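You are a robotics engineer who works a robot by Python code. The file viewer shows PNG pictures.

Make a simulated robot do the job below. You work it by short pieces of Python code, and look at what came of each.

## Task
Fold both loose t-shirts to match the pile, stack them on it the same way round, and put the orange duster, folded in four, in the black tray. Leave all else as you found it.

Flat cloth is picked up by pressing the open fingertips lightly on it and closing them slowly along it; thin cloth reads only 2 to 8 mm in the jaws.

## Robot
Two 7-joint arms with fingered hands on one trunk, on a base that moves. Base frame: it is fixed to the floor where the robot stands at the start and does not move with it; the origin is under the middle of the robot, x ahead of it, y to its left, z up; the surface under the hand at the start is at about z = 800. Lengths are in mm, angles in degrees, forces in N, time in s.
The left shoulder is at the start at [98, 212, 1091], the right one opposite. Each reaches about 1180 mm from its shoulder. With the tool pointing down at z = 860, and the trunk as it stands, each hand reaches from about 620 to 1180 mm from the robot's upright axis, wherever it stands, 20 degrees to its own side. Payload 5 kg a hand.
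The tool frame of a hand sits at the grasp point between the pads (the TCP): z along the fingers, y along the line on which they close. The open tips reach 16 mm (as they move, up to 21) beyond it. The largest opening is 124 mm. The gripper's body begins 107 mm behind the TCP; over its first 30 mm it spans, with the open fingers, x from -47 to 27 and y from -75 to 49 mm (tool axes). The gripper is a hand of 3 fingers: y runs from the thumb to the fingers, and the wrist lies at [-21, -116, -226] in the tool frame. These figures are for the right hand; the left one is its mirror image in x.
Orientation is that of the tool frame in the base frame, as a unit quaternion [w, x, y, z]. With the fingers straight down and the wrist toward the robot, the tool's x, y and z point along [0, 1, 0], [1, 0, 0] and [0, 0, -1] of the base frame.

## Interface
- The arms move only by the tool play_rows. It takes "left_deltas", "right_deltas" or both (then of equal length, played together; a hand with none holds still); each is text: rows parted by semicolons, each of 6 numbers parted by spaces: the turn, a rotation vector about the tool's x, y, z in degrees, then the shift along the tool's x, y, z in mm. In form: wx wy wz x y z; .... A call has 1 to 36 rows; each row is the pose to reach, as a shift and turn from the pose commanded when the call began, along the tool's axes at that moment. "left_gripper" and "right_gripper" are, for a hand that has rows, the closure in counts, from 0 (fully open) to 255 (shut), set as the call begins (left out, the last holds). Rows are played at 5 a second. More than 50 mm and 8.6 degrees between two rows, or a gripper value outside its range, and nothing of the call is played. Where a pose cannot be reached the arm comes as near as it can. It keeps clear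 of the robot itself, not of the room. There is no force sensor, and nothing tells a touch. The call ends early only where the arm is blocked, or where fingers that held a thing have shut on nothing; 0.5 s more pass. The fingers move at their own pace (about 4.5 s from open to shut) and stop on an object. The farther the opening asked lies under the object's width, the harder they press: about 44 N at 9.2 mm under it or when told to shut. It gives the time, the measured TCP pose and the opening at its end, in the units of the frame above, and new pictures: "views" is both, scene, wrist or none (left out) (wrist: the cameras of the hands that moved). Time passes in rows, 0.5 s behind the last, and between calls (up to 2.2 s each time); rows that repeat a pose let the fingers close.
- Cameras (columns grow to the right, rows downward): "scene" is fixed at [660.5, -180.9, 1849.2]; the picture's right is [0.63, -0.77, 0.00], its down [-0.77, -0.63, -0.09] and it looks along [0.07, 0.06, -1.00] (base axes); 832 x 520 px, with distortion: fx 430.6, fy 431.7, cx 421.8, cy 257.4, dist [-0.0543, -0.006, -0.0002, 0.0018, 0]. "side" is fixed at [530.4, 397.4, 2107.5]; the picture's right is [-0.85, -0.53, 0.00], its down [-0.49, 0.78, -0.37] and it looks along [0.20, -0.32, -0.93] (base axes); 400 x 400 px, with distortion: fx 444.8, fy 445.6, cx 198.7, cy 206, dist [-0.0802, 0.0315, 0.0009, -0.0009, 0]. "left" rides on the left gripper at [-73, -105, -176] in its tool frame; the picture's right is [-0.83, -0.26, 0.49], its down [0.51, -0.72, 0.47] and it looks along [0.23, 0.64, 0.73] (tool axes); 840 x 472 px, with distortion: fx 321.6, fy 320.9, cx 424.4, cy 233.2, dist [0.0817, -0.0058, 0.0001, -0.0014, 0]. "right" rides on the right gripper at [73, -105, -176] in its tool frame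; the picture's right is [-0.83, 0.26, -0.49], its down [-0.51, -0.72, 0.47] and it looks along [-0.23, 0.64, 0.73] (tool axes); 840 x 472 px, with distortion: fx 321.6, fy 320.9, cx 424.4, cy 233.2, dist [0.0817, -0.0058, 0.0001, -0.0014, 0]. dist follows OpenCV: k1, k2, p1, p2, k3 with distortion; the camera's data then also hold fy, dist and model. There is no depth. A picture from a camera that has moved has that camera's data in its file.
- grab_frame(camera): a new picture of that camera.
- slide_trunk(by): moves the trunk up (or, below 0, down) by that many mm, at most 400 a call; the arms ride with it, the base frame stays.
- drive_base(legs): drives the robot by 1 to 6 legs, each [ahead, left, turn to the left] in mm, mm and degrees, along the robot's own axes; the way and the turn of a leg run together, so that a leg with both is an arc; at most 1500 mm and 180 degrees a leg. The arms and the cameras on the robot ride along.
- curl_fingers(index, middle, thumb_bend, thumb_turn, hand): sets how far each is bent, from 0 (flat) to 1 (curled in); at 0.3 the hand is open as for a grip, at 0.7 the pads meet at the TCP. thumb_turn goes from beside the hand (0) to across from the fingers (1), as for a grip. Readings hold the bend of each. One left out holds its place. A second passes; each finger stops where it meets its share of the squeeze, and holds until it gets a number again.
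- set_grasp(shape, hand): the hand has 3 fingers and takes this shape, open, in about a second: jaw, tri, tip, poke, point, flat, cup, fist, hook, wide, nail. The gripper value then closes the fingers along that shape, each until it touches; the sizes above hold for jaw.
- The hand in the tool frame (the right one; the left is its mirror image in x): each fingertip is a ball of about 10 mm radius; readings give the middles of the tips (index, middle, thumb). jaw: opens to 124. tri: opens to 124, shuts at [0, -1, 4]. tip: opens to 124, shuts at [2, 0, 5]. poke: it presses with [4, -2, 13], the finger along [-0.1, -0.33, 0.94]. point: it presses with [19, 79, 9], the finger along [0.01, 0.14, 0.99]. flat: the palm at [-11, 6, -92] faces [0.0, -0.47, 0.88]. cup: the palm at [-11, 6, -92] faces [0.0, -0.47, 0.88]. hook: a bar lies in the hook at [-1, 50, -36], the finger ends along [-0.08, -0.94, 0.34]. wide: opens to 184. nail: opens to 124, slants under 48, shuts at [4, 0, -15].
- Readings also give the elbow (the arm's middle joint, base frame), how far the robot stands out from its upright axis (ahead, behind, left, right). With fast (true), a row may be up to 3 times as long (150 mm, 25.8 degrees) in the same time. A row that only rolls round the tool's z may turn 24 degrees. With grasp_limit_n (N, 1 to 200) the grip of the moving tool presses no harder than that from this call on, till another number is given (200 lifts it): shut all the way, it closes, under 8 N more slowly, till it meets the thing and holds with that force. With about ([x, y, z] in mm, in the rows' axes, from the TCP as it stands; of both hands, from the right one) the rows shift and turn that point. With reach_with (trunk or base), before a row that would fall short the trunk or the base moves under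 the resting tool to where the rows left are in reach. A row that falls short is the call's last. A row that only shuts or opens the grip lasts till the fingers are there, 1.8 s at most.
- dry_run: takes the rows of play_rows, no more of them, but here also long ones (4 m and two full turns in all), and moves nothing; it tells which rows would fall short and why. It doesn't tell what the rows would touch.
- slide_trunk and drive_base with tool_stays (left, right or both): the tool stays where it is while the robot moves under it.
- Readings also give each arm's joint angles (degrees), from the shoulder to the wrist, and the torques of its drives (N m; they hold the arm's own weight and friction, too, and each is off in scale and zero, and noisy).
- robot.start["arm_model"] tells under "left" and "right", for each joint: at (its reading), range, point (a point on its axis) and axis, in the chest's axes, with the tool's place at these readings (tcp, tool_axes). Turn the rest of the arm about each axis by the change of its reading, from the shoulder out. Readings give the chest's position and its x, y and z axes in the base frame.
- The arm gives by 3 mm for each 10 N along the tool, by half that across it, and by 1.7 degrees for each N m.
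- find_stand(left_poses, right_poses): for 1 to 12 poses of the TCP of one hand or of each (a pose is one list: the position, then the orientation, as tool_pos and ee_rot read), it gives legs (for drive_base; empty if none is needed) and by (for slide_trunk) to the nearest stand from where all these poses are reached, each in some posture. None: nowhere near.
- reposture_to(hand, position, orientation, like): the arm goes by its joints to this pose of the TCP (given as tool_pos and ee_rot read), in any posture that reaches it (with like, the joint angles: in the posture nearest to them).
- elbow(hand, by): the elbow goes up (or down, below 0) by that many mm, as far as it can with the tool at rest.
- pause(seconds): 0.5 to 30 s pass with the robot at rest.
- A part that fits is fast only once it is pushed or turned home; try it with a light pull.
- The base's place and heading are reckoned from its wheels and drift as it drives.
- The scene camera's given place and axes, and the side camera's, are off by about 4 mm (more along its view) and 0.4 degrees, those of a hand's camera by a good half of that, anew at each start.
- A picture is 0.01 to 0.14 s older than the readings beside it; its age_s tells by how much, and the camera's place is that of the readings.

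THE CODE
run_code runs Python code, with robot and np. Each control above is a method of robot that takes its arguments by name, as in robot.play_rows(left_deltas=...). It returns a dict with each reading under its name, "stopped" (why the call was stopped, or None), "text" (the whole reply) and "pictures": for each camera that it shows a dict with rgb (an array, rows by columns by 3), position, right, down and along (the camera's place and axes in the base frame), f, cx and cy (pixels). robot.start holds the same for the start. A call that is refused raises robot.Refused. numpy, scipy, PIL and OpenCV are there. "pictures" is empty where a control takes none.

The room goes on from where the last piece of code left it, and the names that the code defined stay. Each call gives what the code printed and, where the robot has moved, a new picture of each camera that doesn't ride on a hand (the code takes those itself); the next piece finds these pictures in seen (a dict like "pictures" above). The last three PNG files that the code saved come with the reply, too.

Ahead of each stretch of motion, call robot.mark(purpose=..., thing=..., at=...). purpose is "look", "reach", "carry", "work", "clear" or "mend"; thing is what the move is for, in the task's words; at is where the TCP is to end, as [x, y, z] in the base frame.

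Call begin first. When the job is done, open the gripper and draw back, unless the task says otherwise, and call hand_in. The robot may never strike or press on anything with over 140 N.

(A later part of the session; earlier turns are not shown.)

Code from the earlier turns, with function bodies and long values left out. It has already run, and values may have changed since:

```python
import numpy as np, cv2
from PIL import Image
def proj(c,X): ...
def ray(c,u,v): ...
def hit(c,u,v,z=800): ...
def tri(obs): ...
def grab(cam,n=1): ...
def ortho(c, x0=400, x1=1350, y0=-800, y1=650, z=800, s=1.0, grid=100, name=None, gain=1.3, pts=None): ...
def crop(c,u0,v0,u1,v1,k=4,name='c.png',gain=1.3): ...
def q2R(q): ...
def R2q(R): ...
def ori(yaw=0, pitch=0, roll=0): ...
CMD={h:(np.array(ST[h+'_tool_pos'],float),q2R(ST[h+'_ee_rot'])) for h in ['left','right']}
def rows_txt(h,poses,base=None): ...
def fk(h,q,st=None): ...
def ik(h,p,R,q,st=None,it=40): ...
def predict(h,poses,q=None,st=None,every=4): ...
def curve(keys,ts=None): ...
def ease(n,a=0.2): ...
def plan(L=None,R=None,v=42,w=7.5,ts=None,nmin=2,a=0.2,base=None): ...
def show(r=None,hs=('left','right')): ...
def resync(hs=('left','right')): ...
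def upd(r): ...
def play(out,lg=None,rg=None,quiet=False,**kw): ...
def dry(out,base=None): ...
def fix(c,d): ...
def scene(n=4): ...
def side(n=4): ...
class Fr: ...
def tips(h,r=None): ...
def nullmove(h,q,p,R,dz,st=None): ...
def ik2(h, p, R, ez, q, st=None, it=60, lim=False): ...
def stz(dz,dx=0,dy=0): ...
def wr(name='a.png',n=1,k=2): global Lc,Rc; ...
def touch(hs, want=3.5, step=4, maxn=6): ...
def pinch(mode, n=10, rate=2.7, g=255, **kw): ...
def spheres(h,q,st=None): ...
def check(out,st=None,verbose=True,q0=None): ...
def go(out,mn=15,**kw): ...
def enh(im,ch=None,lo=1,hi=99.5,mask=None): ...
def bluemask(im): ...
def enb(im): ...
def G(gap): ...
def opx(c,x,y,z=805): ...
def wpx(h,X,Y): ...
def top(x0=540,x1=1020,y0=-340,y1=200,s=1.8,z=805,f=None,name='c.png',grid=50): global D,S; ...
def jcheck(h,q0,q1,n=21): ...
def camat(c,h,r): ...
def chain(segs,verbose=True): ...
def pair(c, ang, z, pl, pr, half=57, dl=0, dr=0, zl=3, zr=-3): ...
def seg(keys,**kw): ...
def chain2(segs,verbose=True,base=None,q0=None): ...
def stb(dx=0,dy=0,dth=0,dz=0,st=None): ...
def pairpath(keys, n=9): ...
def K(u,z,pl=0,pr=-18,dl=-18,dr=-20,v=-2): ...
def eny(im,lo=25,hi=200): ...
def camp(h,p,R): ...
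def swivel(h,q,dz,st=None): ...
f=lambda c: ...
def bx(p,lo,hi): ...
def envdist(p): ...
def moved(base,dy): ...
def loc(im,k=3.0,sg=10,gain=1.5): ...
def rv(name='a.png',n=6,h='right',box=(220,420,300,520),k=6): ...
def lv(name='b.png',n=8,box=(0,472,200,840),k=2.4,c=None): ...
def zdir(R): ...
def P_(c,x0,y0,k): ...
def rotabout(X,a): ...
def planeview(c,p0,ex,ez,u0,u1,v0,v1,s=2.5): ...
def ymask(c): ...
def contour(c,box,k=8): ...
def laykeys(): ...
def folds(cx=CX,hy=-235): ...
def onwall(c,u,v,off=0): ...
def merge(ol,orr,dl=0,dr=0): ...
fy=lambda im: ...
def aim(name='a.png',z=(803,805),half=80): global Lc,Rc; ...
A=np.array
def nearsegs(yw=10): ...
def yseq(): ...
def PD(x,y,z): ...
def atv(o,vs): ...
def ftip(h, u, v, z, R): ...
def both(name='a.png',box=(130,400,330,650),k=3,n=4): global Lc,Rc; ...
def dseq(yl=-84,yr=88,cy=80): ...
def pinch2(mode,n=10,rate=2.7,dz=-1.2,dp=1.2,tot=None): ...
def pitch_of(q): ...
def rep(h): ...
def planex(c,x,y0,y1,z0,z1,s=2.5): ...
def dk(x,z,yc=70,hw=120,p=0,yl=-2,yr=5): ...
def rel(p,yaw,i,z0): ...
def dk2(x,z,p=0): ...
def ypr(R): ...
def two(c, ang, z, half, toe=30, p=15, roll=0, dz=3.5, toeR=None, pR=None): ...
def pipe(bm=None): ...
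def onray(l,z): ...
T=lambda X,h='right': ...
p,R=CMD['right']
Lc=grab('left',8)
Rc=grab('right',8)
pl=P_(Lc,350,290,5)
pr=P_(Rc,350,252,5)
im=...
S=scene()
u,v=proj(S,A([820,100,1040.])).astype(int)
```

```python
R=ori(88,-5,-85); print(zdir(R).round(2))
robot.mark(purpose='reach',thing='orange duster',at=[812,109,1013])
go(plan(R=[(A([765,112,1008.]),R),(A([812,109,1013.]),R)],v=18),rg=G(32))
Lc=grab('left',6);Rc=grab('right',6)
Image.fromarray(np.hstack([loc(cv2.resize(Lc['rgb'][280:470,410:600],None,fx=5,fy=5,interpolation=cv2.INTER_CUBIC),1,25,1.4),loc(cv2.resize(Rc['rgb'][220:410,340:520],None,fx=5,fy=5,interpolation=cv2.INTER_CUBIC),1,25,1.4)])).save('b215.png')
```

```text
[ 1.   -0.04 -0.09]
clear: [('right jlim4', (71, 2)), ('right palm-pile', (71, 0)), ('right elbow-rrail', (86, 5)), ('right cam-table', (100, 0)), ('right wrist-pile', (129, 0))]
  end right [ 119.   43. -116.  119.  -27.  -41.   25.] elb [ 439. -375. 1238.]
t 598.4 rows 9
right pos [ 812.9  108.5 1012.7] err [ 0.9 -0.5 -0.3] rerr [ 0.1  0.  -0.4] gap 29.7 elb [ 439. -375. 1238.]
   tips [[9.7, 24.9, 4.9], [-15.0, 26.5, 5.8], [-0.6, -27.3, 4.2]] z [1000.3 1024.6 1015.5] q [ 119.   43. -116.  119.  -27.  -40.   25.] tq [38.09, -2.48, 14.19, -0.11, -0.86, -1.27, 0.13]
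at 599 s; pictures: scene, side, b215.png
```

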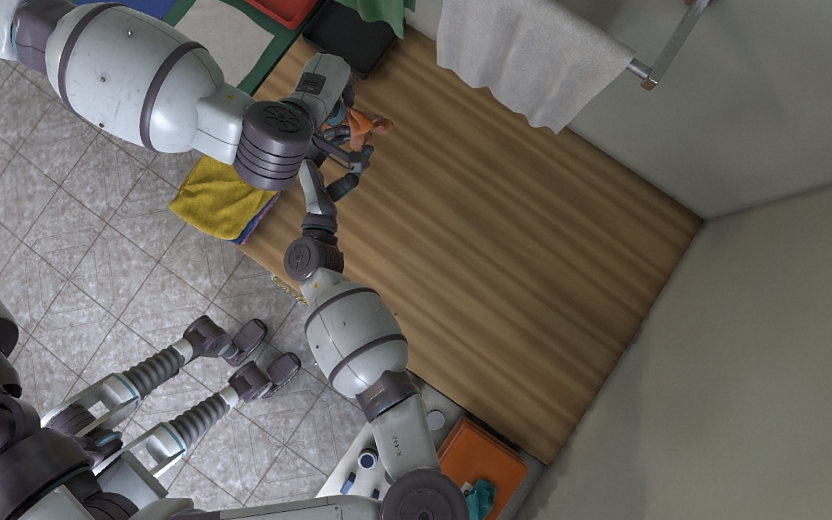

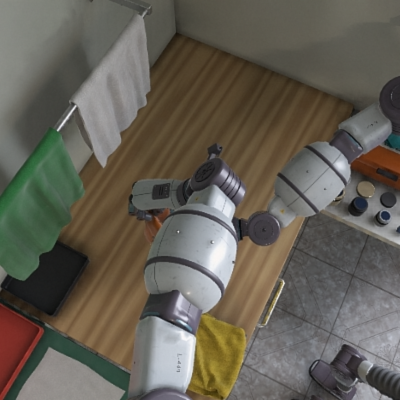

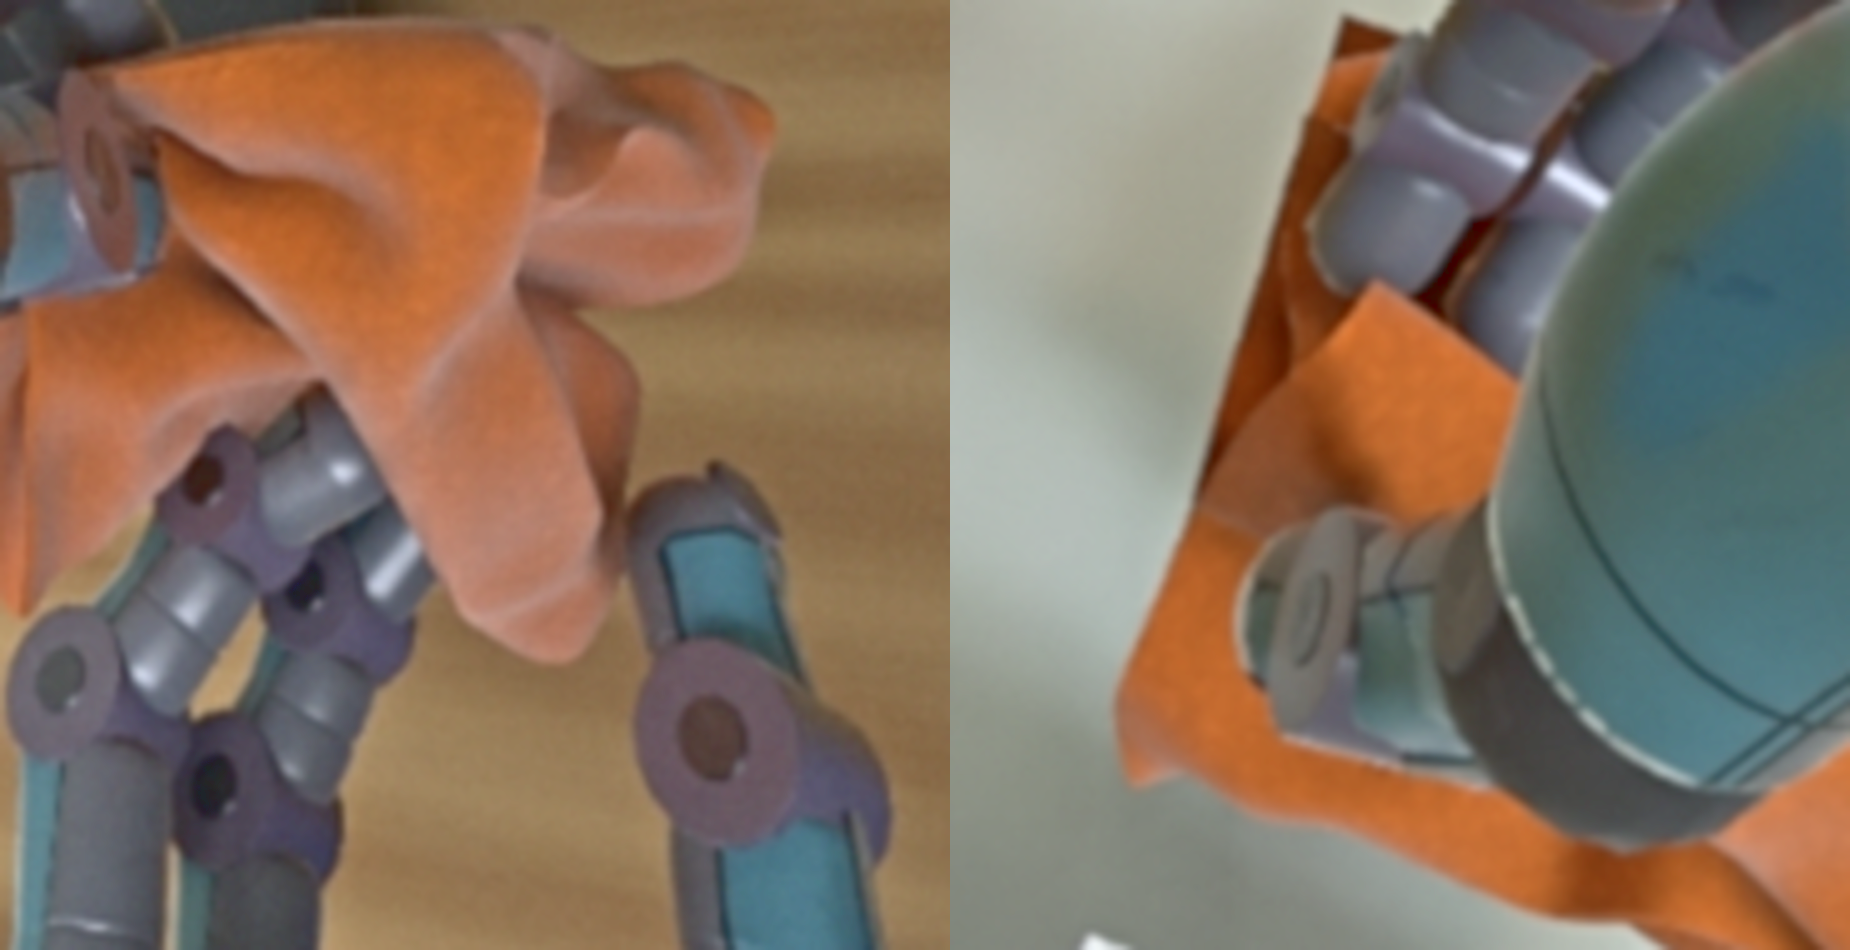

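```python
p,R=CMD['right']
play({'right':[(p+A([2,0,4.])*min(1,(i+1)/2),R) for i in range(8)]},rg=255)
both('b216.png',box=(230,430,350,600),k=3)
for pL,RL in ((A([740,70,1030.]),ori(-75,-10,75)),(A([760,110,1040.]),ori(-50,0,-40)),(A([810,130,1040.]),ori(-30,10,-60)),(A([760,100,1040.]),ori(-60,55,0))):
  sg=dict(L=[(A([835,200,1165.]),ori(15,10)),(A([800,260,1120.]),ori(*(ypr(RL)*0.5))),(pL,RL)],R=[(A([810,60,1060.]),ori(85,0,-75)),(A([815,30,1200.]),ori(75,15,-45)),(A([820,40,1330.]),ori(60,35,-10))])
  print(zdir(RL).round(2)); chain2([sg])
```

```text
t 600.3 rows 8
right pos [ 815.   108.3 1016.3] err [ 1.  -0.7 -0.7] rerr [ 0.1  0.  -0.4] gap 0.0 elb [ 438. -375. 1240.]
   tips [[8.3, 5.3, 6.2], [-16.5, 1.7, 3.9], [-1.8, -10.3, 3.8]] z [1007.  1032.2 1018.7] q [ 119.   43. -116.  119.  -26.  -40.   24.] tq [38.15, -2.41, 14.54, -0.34, -0.79, -1.11, 0.1]
[ 0.92  0.29 -0.25]
clear: [('right ik', (-152, 16)), ('right jlim1', (0, 16)), ('right elbow-rrail', (56, 6)), ('left jlim4', (71, 21)), ('left jlim3', (72, 24))]
  end left [ 139.   17. -129.  126.   12.  -75.   37.] elb [ 564.  457. 1400.]
  end right [ 165.   45. -132.  100.   -3.   17.  112.] elb [ 321. -384. 1493.]
[-0.49 -0.41 -0.77]
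clear: [('right ik', (-23, 11)), ('right jlim1', (0, 10)), ('right elbow-rrail', (57, 4)), ('right jlim4', (87, 3)), ('left jlim1', (95, 3))]
  end left [116.  41. -94.  91. 129. -47.   0.] elb [ 520.  637. 1233.]
  end right [ 165.   45. -132.  100.   -3.   17.  112.] elb [ 321. -383. 1493.]
[-0.36 -0.79 -0.49]
clear: [('right ik', (-194, 11)), ('right jlim1', (0, 11)), ('right elbow-rrail', (56, 4)), ('right jlim4', (88, 4)), ('left jlim1', (95, 3))]
  end left [ 99.  47. -80.  91. 140. -31.  -4.] elb [ 478.  677. 1142.]
  end right [ 165.   45. -132.  100.   -2.   17.  112.] elb [ 321. -383. 1493.]
[ 0.41 -0.71 -0.57]
clear: [('right ik', (-194, 11)), ('right jlim1', (0, 11)), ('right elbow-rrail', (56, 4)), ('right jlim4', (88, 4)), ('left jlim4', (90, 11))]
  end left [ 83.  51. -69. 114. -15.  -3.  83.] elb [ 421.  706. 1070.]
  end right [ 165.   45. -132.  100.   -2.   17.  112.] elb [ 321. -383. 1493.]
at 601 s; pictures: scene, side, b216.png
```

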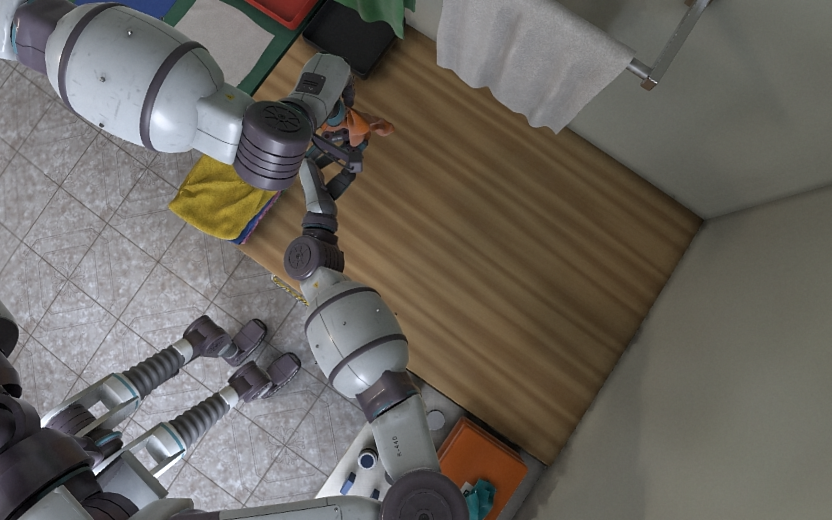

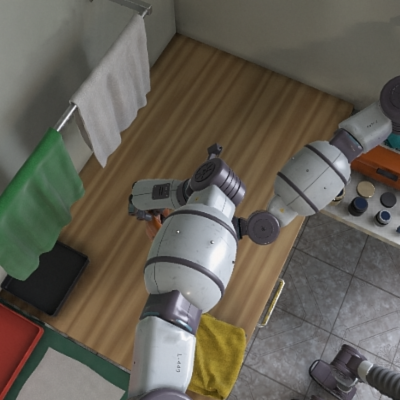

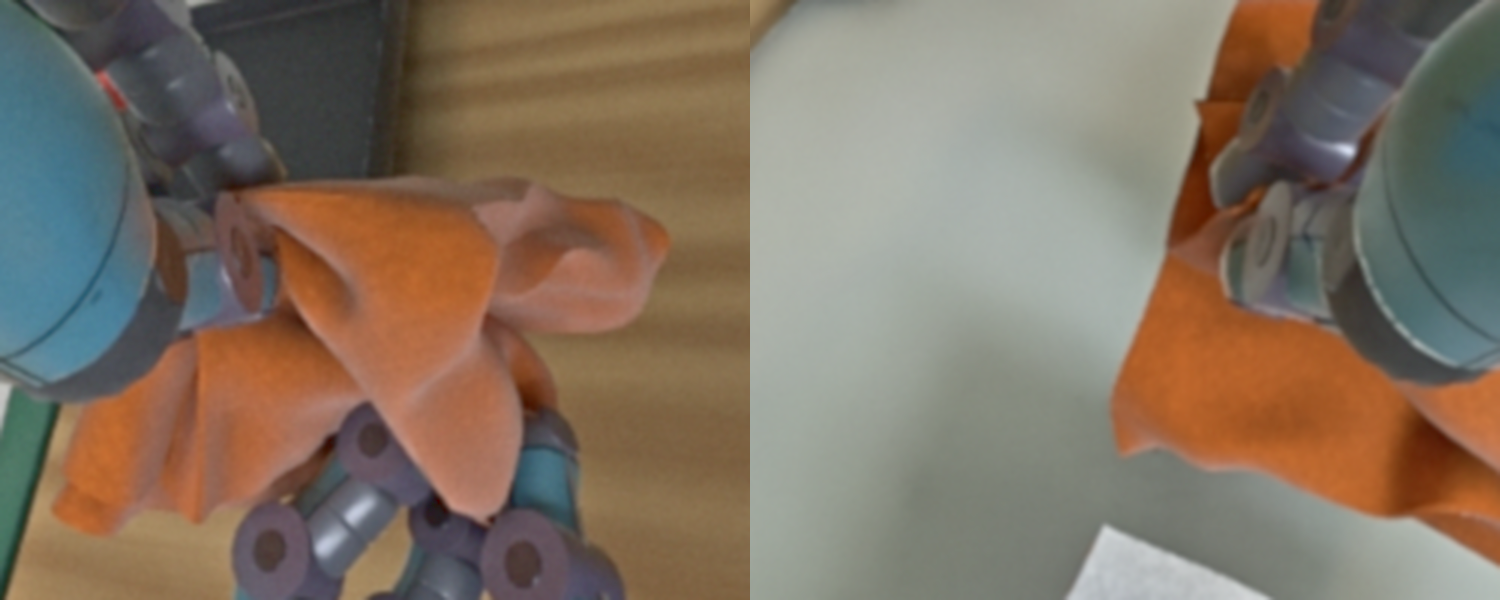

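```python
sa=dict(L=[(A([880,165,1090.]),ori(20,10))],v=16,nmin=7)
for RR,pR in ((ori(88,-10,-60),A([820,40,1300.])),(ori(80,-15,-45),A([820,40,1300.])),(ori(70,-10,-60),A([810,50,1300.])),(ori(60,-10,-70),A([810,50,1300.]))):
  RL=ori(-28,0,-65); pL=A([835,200,1130.])
  sg=dict(L=[(A([875,250,1130.]),ori(8,8,-10)),(A([850,280,1140.]),ori(-15,3,-40)),(pL,RL)],R=[(A([812,70,1060.]),ori(85,-8,-80)),(A([812,45,1180.]),ori(*((ypr(RR)+A([85,-8,-80]))/2))),(pR,RR)])
  print(zdir(RR).round(2),zdir(RL).round(2)); chain2([sa,sg])
```

```text
[ 0.86 -0.12 -0.49] [-0.43 -0.8  -0.42]
clear: [('left jlim6', (101, 0)), ('left palm-towelG', (112, 6)), ('left jlim1', (113, 2)), ('Lpalm-Rpalm', (128, 2)), ('left palm-towelW', (143, 6))]
  end left [ 140.   25. -114.   98.   61.  -79.  101.] elb [ 546.  521. 1402.]
clear: [('right jlim1', (0, 11)), ('right elbow-rrail', (75, 4)), ('left jlim5', (76, 14)), ('left palm-towelG', (80, 14)), ('right jlim4', (85, 5))]
  end left [110.  51. -84.  87. 145. -43.   8.] elb [ 471.  699. 1205.]
  end right [ 170.   39. -132.  111.   91.  -20.  -40.] elb [ 320. -347. 1536.]
[ 0.66 -0.3  -0.68] [-0.43 -0.8  -0.42]
clear: [('left jlim6', (101, 0)), ('left palm-towelG', (112, 6)), ('left jlim1', (113, 2)), ('Lpalm-Rpalm', (128, 2)), ('left palm-towelW', (143, 6))]
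  end left [ 140.   25. -114.   98.   61.  -79.  101.] elb [ 546.  521. 1402.]
clear: [('right jlim1', (0, 11)), ('right jlim3', (75, 6)), ('left jlim5', (76, 14)), ('right elbow-rrail', (77, 3)), ('left palm-towelG', (80, 14))]
  end left [110.  51. -84.  87. 145. -43.   8.] elb [ 471.  699. 1205.]
  end right [ 170.   32. -130.  102.  109.  -37.  -42.] elb [ 343. -297. 1563.]
[ 0.78 -0.38 -0.49] [-0.43 -0.8  -0.42]
clear: [('left jlim6', (101, 0)), ('left palm-towelG', (112, 6)), ('left jlim1', (113, 2)), ('Lpalm-Rpalm', (128, 2)), ('left palm-towelW', (143, 6))]
  end left [ 140.   25. -114.   98.   61.  -79.  101.] elb [ 546.  521. 1402.]
clear: [('right jlim1', (11, 14)), ('left jlim5', (76, 14)), ('right elbow-rrail', (77, 3)), ('left palm-towelG', (80, 14)), ('right jlim4', (82, 5))]
  end left [110.  51. -84.  87. 145. -43.   8.] elb [ 471.  699. 1205.]
  end right [ 167.   36. -125.  114.   65.  -40.   -3.] elb [ 346. -320. 1541.]
[ 0.78 -0.52 -0.34] [-0.43 -0.8  -0.42]
clear: [('left jlim6', (101, 0)), ('left palm-towelG', (112, 6)), ('left jlim1', (113, 2)), ('Lpalm-Rpalm', (128, 2)), ('left palm-towelW', (143, 6))]
  end left [ 140.   25. -114.   98.   61.  -79.  101.] elb [ 546.  521. 1402.]
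clear: [('right jlim1', (37, 14)), ('left jlim5', (76, 14)), ('right elbow-rrail', (77, 3)), ('right jlim4', (78, 7)), ('left palm-towelG', (80, 14))]
  end left [110.  51. -84.  87. 145. -43.   8.] elb [ 471.  699. 1205.]
  end right [ 161.   34. -119.  118.   48.  -57.    9.] elb [ 380. -312. 1516.]
at 601 s; pictures: none, as the robot has not moved
```

```python
robot.mark(purpose='clear',thing='orange duster',at=[880,165,1090])
go(plan(**sa),lg=G(36),quiet=True)
RR=ori(60,-10,-70); pR=A([810,50,1275.]); RL=ori(-28,0,-65); pL=A([835,200,1130.])
sg=dict(L=[(A([875,250,1130.]),ori(8,8,-10)),(A([850,280,1140.]),ori(-15,3,-40)),(pL,RL)],R=[(A([812,70,1060.]),ori(85,-8,-80)),(A([812,48,1170.]),ori(72,-9,-75)),(pR,RR)],v=32)
robot.mark(purpose='mend',thing='orange duster',at=[810,50,1275])
go(plan(**sg))
Lc=grab('left',4);Rc=grab('right',4); S=scene()
Image.fromarray(np.vstack([Lc['rgb'],Rc['rgb']])).save('w217.png')
```

```text
clear: [('left jlim6', (101, 0)), ('left palm-towelG', (112, 6)), ('left jlim1', (113, 2)), ('Lpalm-Rpalm', (128, 2)), ('left palm-towelW', (143, 6))]
  end left [ 140.   25. -114.   98.   61.  -79.  101.] elb [ 546.  521. 1402.]
clear: [('right jlim1', (47, 15)), ('right elbow-rrail', (76, 3)), ('left jlim5', (76, 15)), ('right jlim4', (78, 7)), ('left palm-towelG', (80, 15))]
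  end left [110.  50. -84.  87. 145. -43.   8.] elb [ 471.  698. 1205.]
  end right [ 158.   35. -119.  119.   45.  -58.   11.] elb [ 391. -315. 1502.]
t 607.6 rows 16
left pos [ 835.3  200.5 1130.1] err [0.3 0.5 0.1] rerr [ 0.1 -0.2  0.1] gap 36.0 elb [ 471.  698. 1197.]
   tips [[-8.7, 28.9, 6.0], [17.2, 27.9, 4.3], [0.1, -29.2, 4.1]] z [1135.5 1112.7 1128.3] q [108.  50. -82.  86. 144. -44.   9.] tq [39.56, 6.49, 19.93, 4.15, 1.03, 0.73, 0.06]
right pos [ 811.2   49.8 1274.3] err [ 1.2 -0.2 -0.7] rerr [0.1 0.1 0.1] gap 0.0 elb [ 409. -332. 1457.]
   tips [[9.9, 5.5, 6.1], [-16.5, 1.7, 3.9], [-0.3, -10.0, 4.1]] z [1262.1 1288.  1274.9] q [ 151.   37. -110.  119.   44.  -63.    5.] tq [35.38, -6.01, 13.54, -10.72, -1.39, -0.38, 0.13]
at 608 s; pictures: scene, side, w217.png
```

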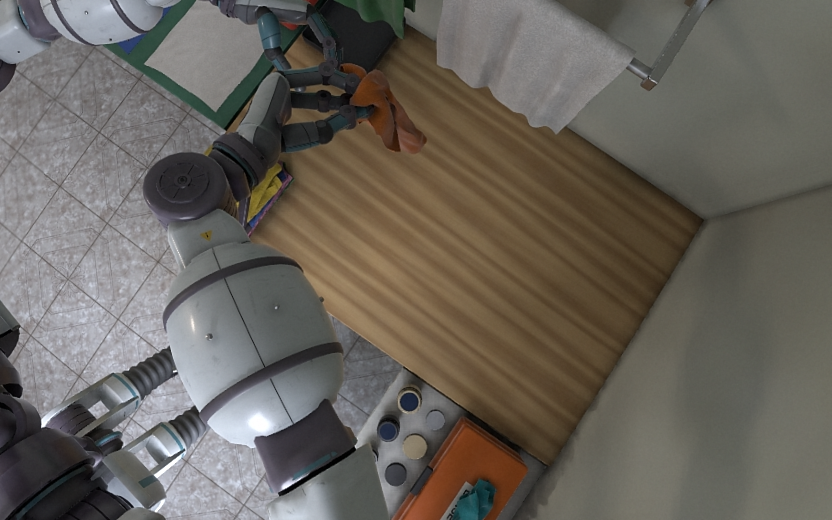

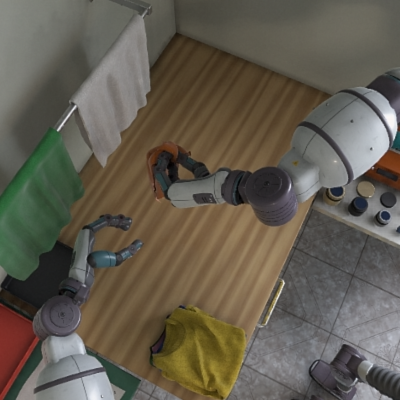

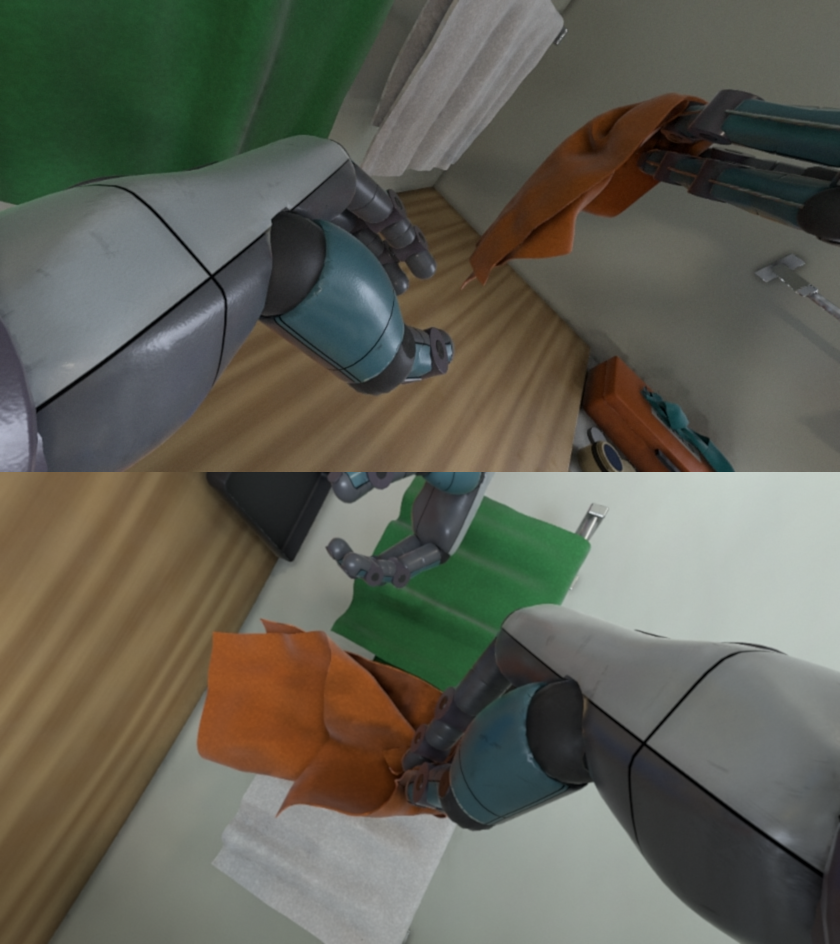

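```python
Lc=grab('left',8);Rc=grab('right',8)
Image.fromarray(loc(cv2.resize(Lc['rgb'][80:310,440:730],None,fx=5,fy=5,interpolation=cv2.INTER_CUBIC),1,25,1.5)).save('l218.png')
Image.fromarray(loc(cv2.resize(Rc['rgb'][130:360,180:470],None,fx=5,fy=5,interpolation=cv2.INTER_CUBIC),1,25,1.4)).save('r218.png')
```

```text
at 608 s; pictures: l218.png, r218.png
```

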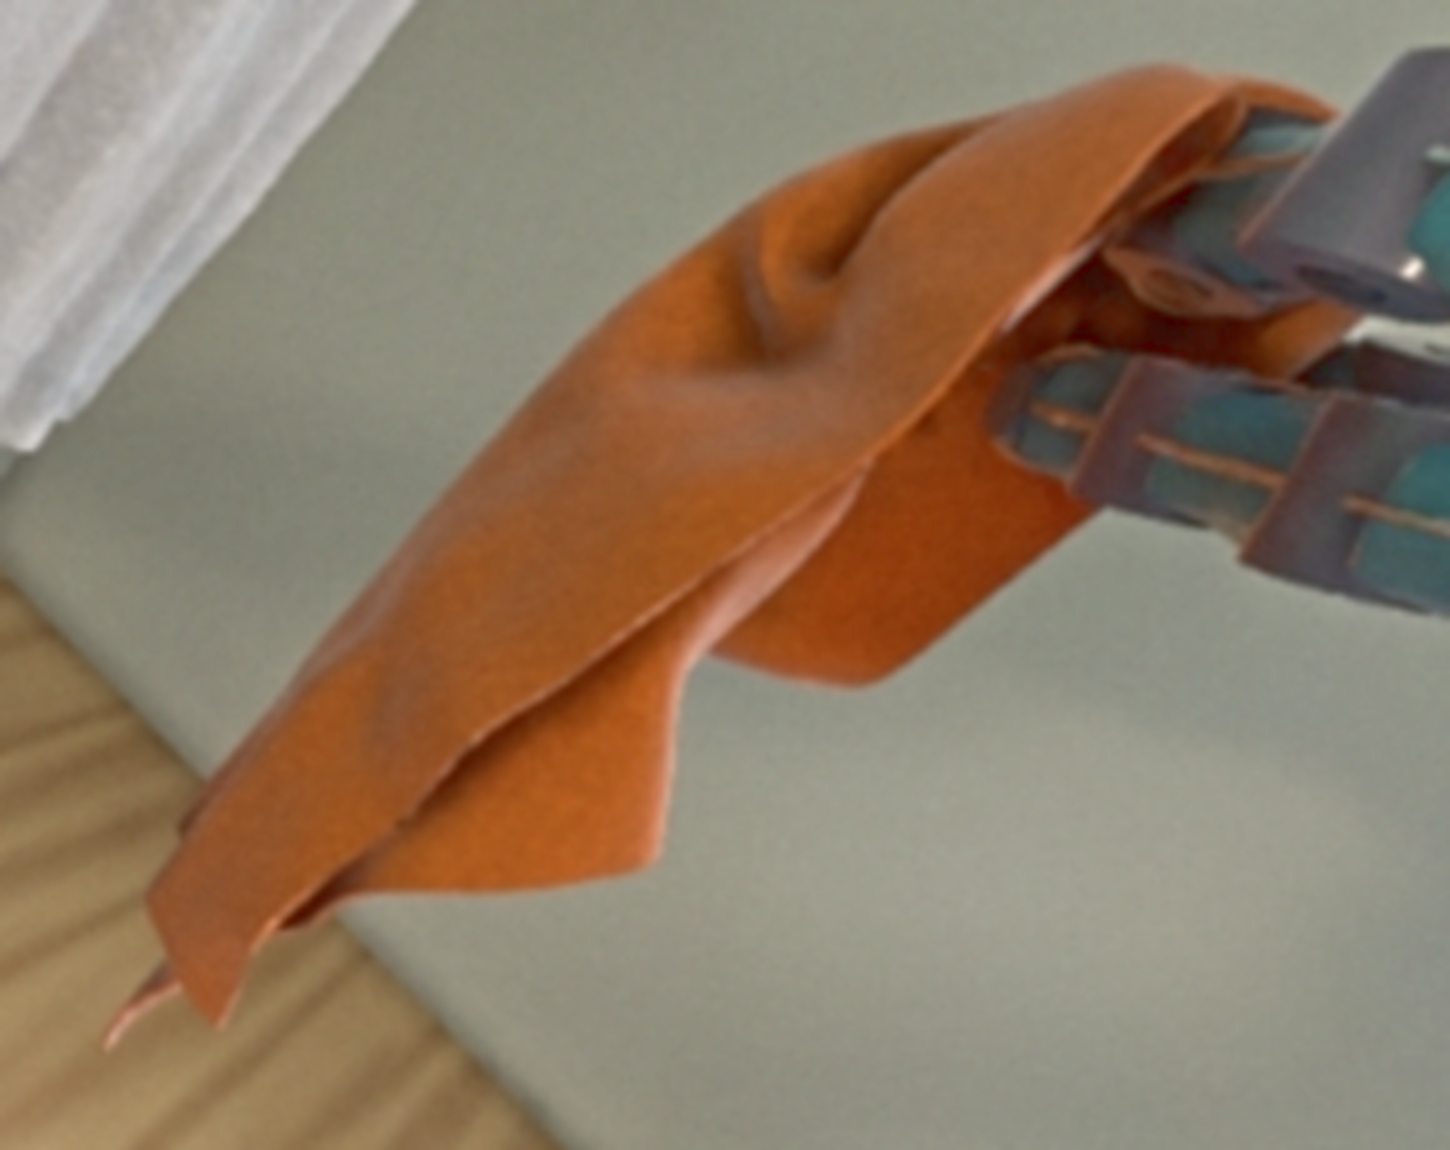

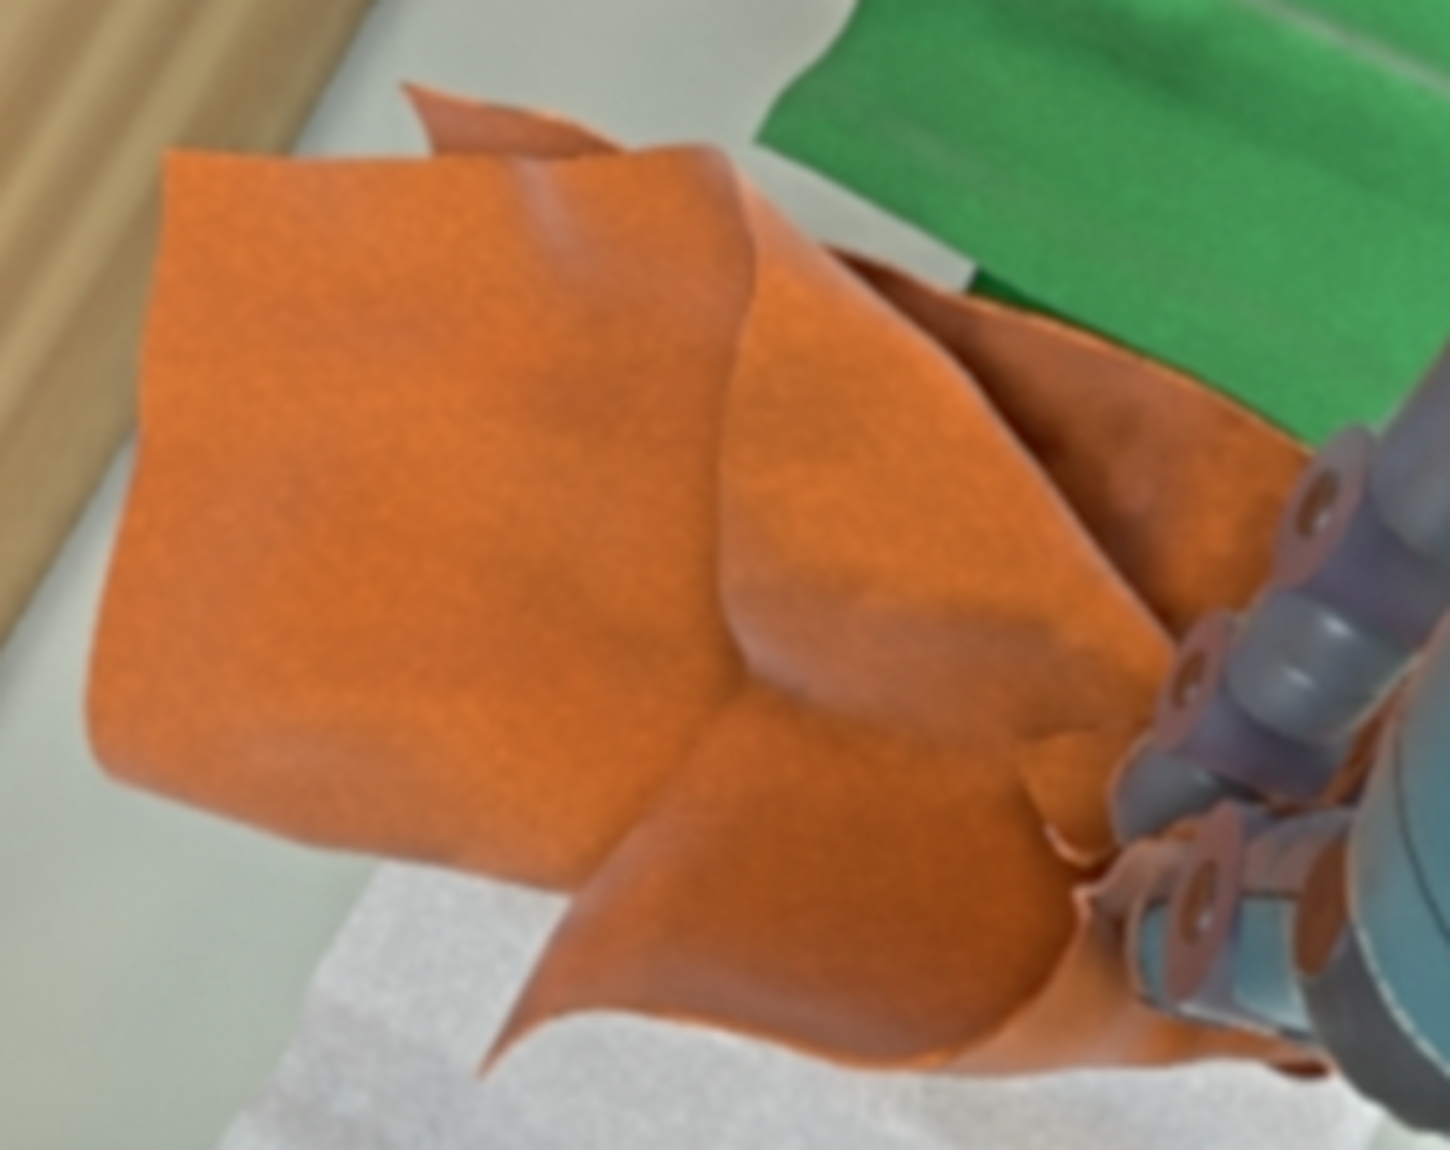

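```python
pl=P_(Lc,440,80,5); pr=P_(Rc,180,130,5)
for l,r in (((108,1050),(165,150)),((222,1028),(403,82)),((875,685),(482,1078)),((655,862),(720,150)),((150,900),(435,155)),((270,925),(560,115)),((182,830),(95,760))):
    X,e=tri([pl(*l),pr(*r)]); print(l,r,X.round(),np.round(e,1),T(X,'left'))
im=np.ascontiguousarray(loc(cv2.resize(Rc['rgb'][130:360,180:470],None,fx=5,fy=5,interpolation=cv2.INTER_CUBIC),1,25,1.4))
for l,col in (((150,900),(255,0,0)),((270,925),(0,0,255)),((410,815),(0,255,0)),((182,830),(255,255,0)),((340,900),(255,0,255)),((165,975),(0,255,255))):
    c,u,v=pl(*l); d=ray(c,u,v)
    for y in range(-60,130,10):
        X=c['position']+d*(y-c['position'][1])/d[1]; q=proj(Rc,X); q=(int((q[0]-180+.5)*5),int((q[1]-130+.5)*5)); cv2.circle(im,q,3,col,-1)
        if y%20==0: cv2.putText(im,str(tuple(int(t) for t in X)),(q[0]+4,q[1]-4),0,.4,col,1)
Image.fromarray(im[:900,:900]).save('r219.png')
```

```text
(108, 1050) (165, 150) [ 836.   70. 1070.] [1.6 1.6] [  6.  62. 129.]
(222, 1028) (403, 82) [ 822.   94. 1109.] [2. 2.] [-23.  38.  99.]
(875, 685) (482, 1078) [ 796.  -15. 1211.] [3.6 3.6] [-161.   67.  154.]
(655, 862) (720, 150) [ 793.   97. 1183.] [9.5 9.5] [-95.  11.  77.]
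(150, 900) (435, 155) [ 847.   88. 1107.] [6.9 6.9] [-19.  63.  94.]
(270, 925) (560, 115) [ 828.  101. 1132.] [4.4 4.4] [-40.  40.  81.]
(182, 830) (95, 760) [ 881.  -27. 1076.] [6.4 6.4] [-27. 147. 185.]
at 608 s; pictures: r219.png
```

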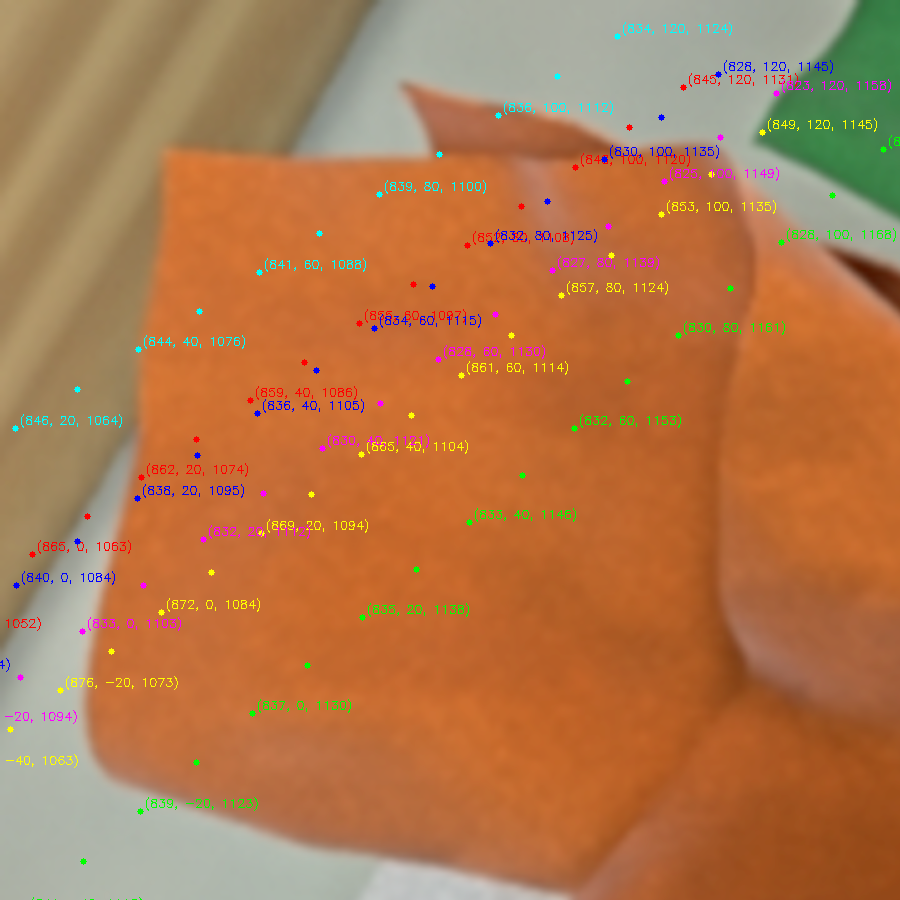

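```python
for yw,p_,r_ in ((-15,0,-80),(-5,-10,-80),(0,-15,-75),(-10,-10,-80)):
    R=ori(yw,p_,r_); pin=A([842,59,1082.]); tg=pin-R.apply([-3,0,5]); print((yw,p_,r_),zdir(R).round(2),R.apply([0,1,0]).round(2),tg.round())
    chain2([dict(L=[(tg-zdir(R)*60,R)]),dict(L=[(tg,R)])])
```

```text
(-15, 0, -80) [-0.25 -0.95 -0.17] [ 0.97 -0.26  0.  ] [ 843.   64. 1080.]
clear: [('left jlim5', (63, 2)), ('left palm-towelG', (79, 0)), ('left wrist-towelG', (118, 0)), ('left fore-pile', (146, 2)), ('left palm-rail', (151, 0))]
  end left [ 97.  46. -77.  90. 148. -21.  11.] elb [ 480.  670. 1129.]
clear: [('left jlim5', (66, 0)), ('left palm-towelG', (87, 0)), ('left fore-pile', (132, 1)), ('left palm-towelW', (137, 1)), ('Lcam-Rpalm', (143, 1))]
  end left [ 99.  42. -81.  92. 147. -15.  12.] elb [ 500.  645. 1130.]
(-5, -10, -80) [-0.12 -0.98 -0.17] [ 0.98 -0.09 -0.17] [ 842.   64. 1080.]
clear: [('left palm-towelG', (83, 0)), ('left jlim5', (84, 0)), ('left wrist-towelG', (120, 0)), ('left palm-rail', (146, 0)), ('left wrist-rail', (157, 0))]
  end left [114.  49. -99. 100. 140.  -5.  36.] elb [ 479.  691. 1215.]
clear: [('left jlim5', (92, 1)), ('left palm-towelG', (112, 0)), ('Lcam-Rpalm', (118, 1)), ('left palm-towelW', (156, 1)), ('left wrist-pile', (164, 1))]
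  end left [ 117.   43. -105.  100.  141.    2.   39.] elb [ 510.  653. 1233.]
(0, -15, -75) [-0.07 -0.97 -0.25] [ 0.97  0.   -0.26] [ 842.   65. 1080.]
clear: [('left palm-towelG', (84, 0)), ('left jlim5', (86, 0)), ('left jlim3', (98, 5)), ('left wrist-towelG', (119, 0)), ('Lcam-Rpalm', (131, 5))]
  end left [ 134.   45. -122.  103.  134.    2.   57.] elb [ 489.  670. 1325.]
clear: [('left jlim3', (77, 1)), ('Lcam-Rpalm', (93, 1)), ('left palm-towelG', (120, 0)), ('Lwrist-Rpalm', (150, 1)), ('Lpalm-Rpalm', (157, 1))]
  end left [ 136.   37. -128.  102.  137.    9.   59.] elb [ 520.  616. 1349.]
(-10, -10, -80) [-0.2  -0.96 -0.17] [ 0.97 -0.17 -0.17] [ 843.   64. 1080.]
clear: [('left palm-towelG', (81, 0)), ('left jlim5', (82, 1)), ('left wrist-towelG', (116, 0)), ('left palm-rail', (144, 0)), ('left wrist-rail', (154, 0))]
  end left [108.  48. -91.  95. 143. -14.  30.] elb [ 483.  683. 1186.]
clear: [('left jlim5', (86, 0)), ('left palm-towelG', (98, 0)), ('Lcam-Rpalm', (127, 1)), ('left palm-towelW', (146, 1)), ('left wrist-towelG', (164, 0))]
  end left [111.  43. -96.  96. 142.  -8.  33.] elb [ 508.  653. 1197.]
at 608 s; pictures: none, as the robot has not moved
```

```python
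R=ori(-20,0,-80); pin=A([842,59,1082.]); tg=pin-R.apply([-3,0,5])
robot.mark(purpose='reach',thing='orange duster',at=[float(v) for v in tg.round()])
go(plan(L=[(tg-zdir(R)*85,R),(tg-zdir(R)*38,R)],v=25),lg=G(42))
Lc=grab('left',8);Rc=grab('right',8)
Image.fromarray(np.hstack([loc(cv2.resize(Lc['rgb'][200:380,370:550],None,fx=5,fy=5,interpolation=cv2.INTER_CUBIC),1,25,1.5),loc(cv2.resize(Rc['rgb'][70:250,150:330],None,fx=5,fy=5,interpolation=cv2.INTER_CUBIC),1,25,1.4)])).save('b220.png')
```

```text
clear: [('left jlim5', (51, 3)), ('left palm-towelG', (56, 3)), ('left wrist-towelG', (101, 2)), ('left fore-pile', (137, 6)), ('left palm-towelW', (138, 6))]
  end left [ 97.  42. -77.  86. 150. -27.   7.] elb [ 496.  647. 1122.]
t 610.3 rows 7
left pos [ 856.1  100.  1086.6] err [-0.6  0.7  0.1] rerr [ 0.  -0.  -0.1] gap 40.6 elb [ 489.  640. 1091.]
   tips [[-9.1, 29.5, 5.7], [15.6, 30.7, 5.6], [0.3, -31.5, 3.8]] z [1094.5 1070.2 1085.7] q [ 92.  41. -68.  86. 138. -30.  16.] tq [40.37, 8.88, 18.53, 8.72, 0.65, 0.55, -0.18]
at 610 s; pictures: scene, side, b220.png
```

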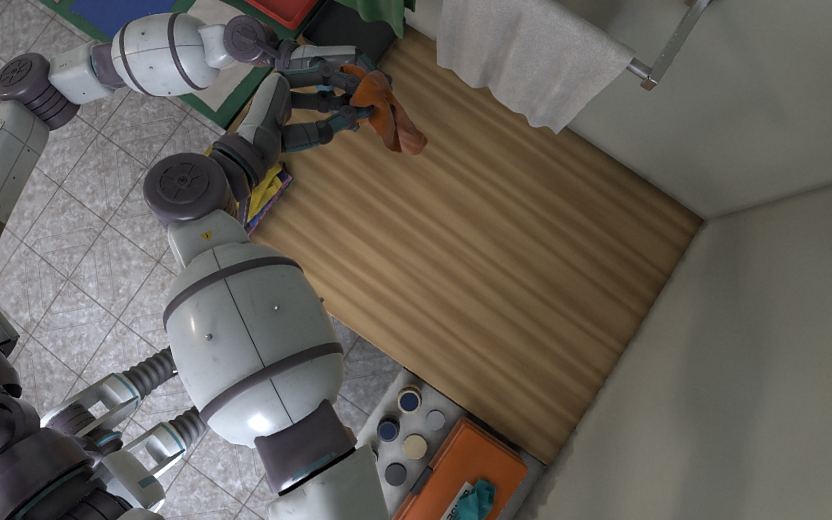

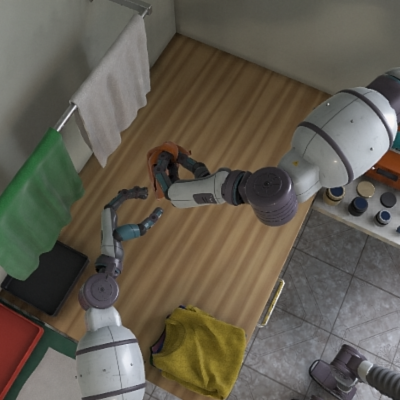

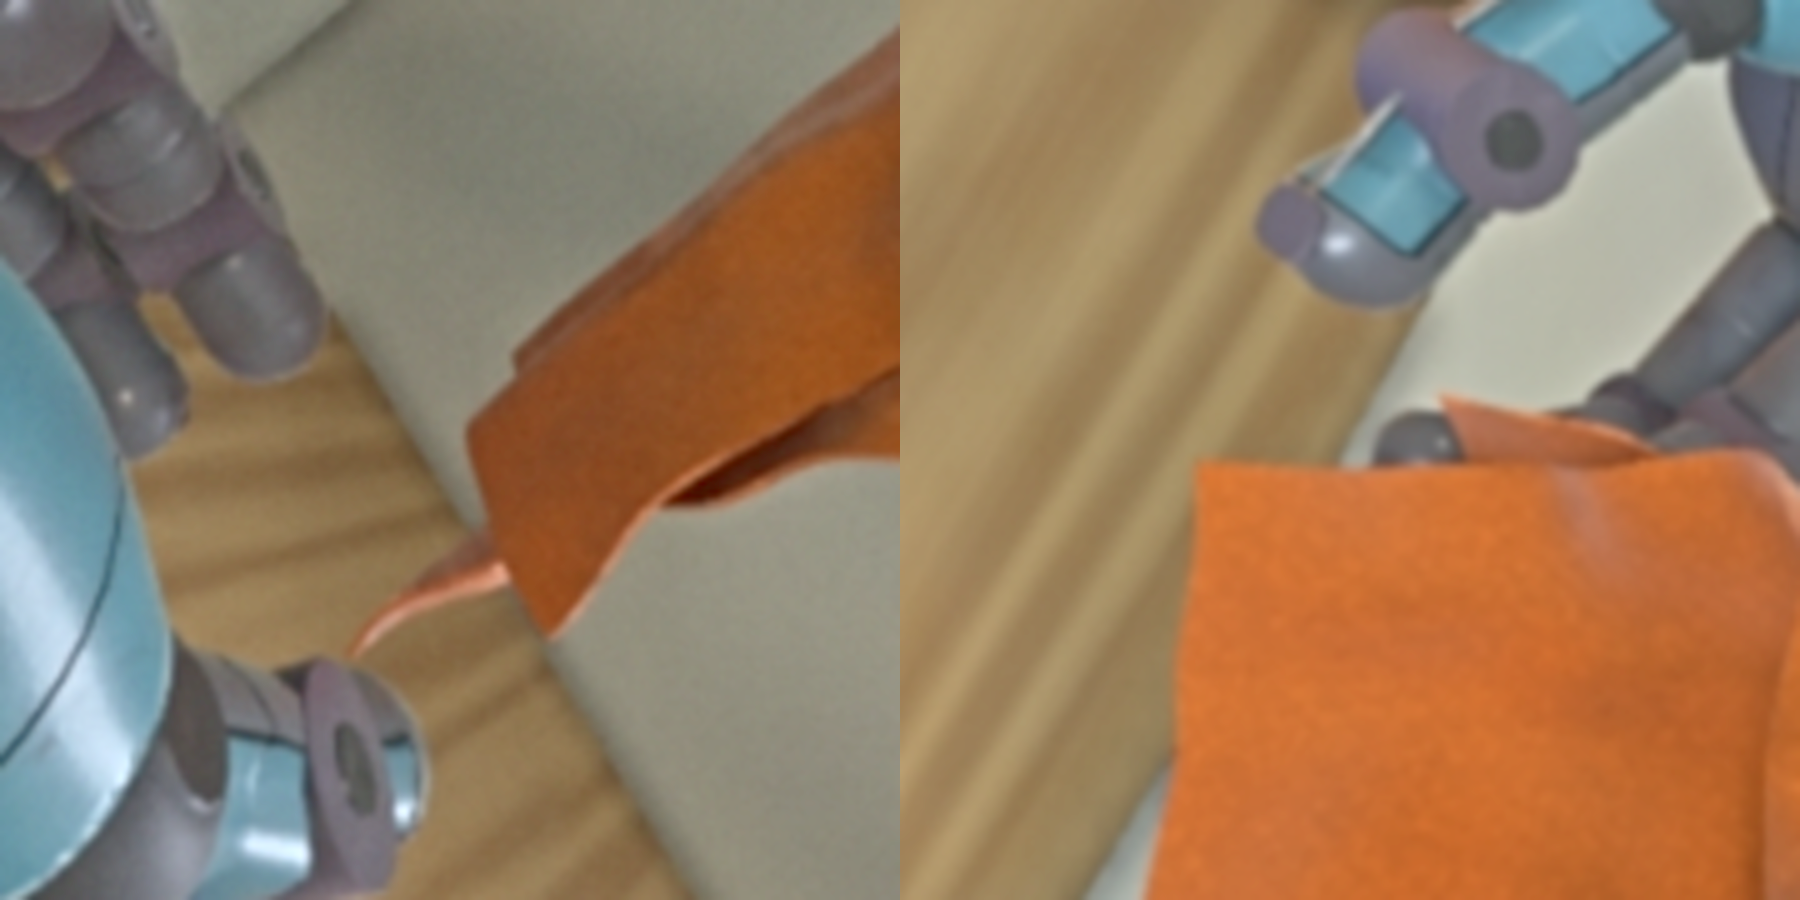

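```python
pl=P_(Lc,370,200,5); pr0=P_(Rc,150,70,5); pr=lambda u,v:pr0(u-900,v)
for l,r in (((352,660),(1197,464)),((550,638),(1442,395)),((500,572),(1460,468)),((400,605),(1300,468)),((485,538),(1175,700)),((485,538),(1150,890))):
    X,e=tri([pl(*l),pr(*r)]); print(l,r,X.round(),np.round(e,1),T(X,'left'))
for nm,t in zip('imt',tips('left')): print(nm,t.round(),((proj(Lc,t)-[370,200]+.5)*5).round(),((proj(Rc,t)-[150,70]+.5)*5+[900,0]).round())
```

```text
(352, 660) (1197, 464) [ 836.   67. 1068.] [1.3 1.3] [11. -9. 41.]
(550, 638) (1442, 395) [ 822.   92. 1108.] [1.8 1.8] [-24. -30.  15.]
(500, 572) (1460, 468) [ 834.   85. 1105.] [0.4 0.4] [-22. -17.  17.]
(400, 605) (1300, 468) [ 837.   73. 1082.] [1.9 1.9] [-1. -9. 31.]
(485, 538) (1175, 700) [ 844.   31. 1081.] [2. 2.] [-7. 12. 68.]
(485, 538) (1150, 890) [ 853.    3. 1078.] [7.4 7.4] [-8. 29. 92.]
i [ 881.   83. 1095.] [282. 309.] [1546.  558.]
m [ 884.   87. 1070.] [141. 383.] [1456.  493.]
t [ 825.  107. 1086.] [343. 735.] [1396.  276.]
at 610 s; pictures: none, as the robot has not moved
```

```python
p,R=CMD['left']; tg=p+R.apply([-1,-5,39.])
go(plan(L=[(tg,R)],v=14),lg=G(36),quiet=True)
play({'left':[(tg,R)]*8},lg=255)
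Lc=grab('left',6);Rc=grab('right',6)
Image.fromarray(np.hstack([loc(cv2.resize(Lc['rgb'][200:380,370:550],None,fx=5,fy=5,interpolation=cv2.INTER_CUBIC),1,25,1.5),loc(cv2.resize(Rc['rgb'][70:250,150:330],None,fx=5,fy=5,interpolation=cv2.INTER_CUBIC),1,25,1.4)])).save('b221.png')
```

```text
clear: [('left palm-towelG', (75, 0)), ('left jlim5', (105, 0)), ('left fore-pile', (118, 3)), ('left wrist-towelG', (122, 0)), ('left palm-towelW', (132, 3))]
  end left [ 92.  40. -70.  89. 136. -25.  18.] elb [ 495.  631. 1090.]
t 615.4 rows 8
left pos [ 838.5   65.  1080.8] err [-0.3  0.3  0.1] rerr [ 0.  -0.  -0.1] gap 0.0 elb [ 496.  632. 1093.]
   tips [[-10.3, 3.1, 4.7], [14.6, 2.9, 3.9], [3.0, -3.8, 1.6]] z [1090.1 1065.7 1077.6] q [ 93.  40. -71.  89. 137. -25.  18.] tq [40.88, 8.69, 18.86, 8.32, 0.51, 0.6, -0.03]
at 616 s; pictures: scene, side, b221.png
```

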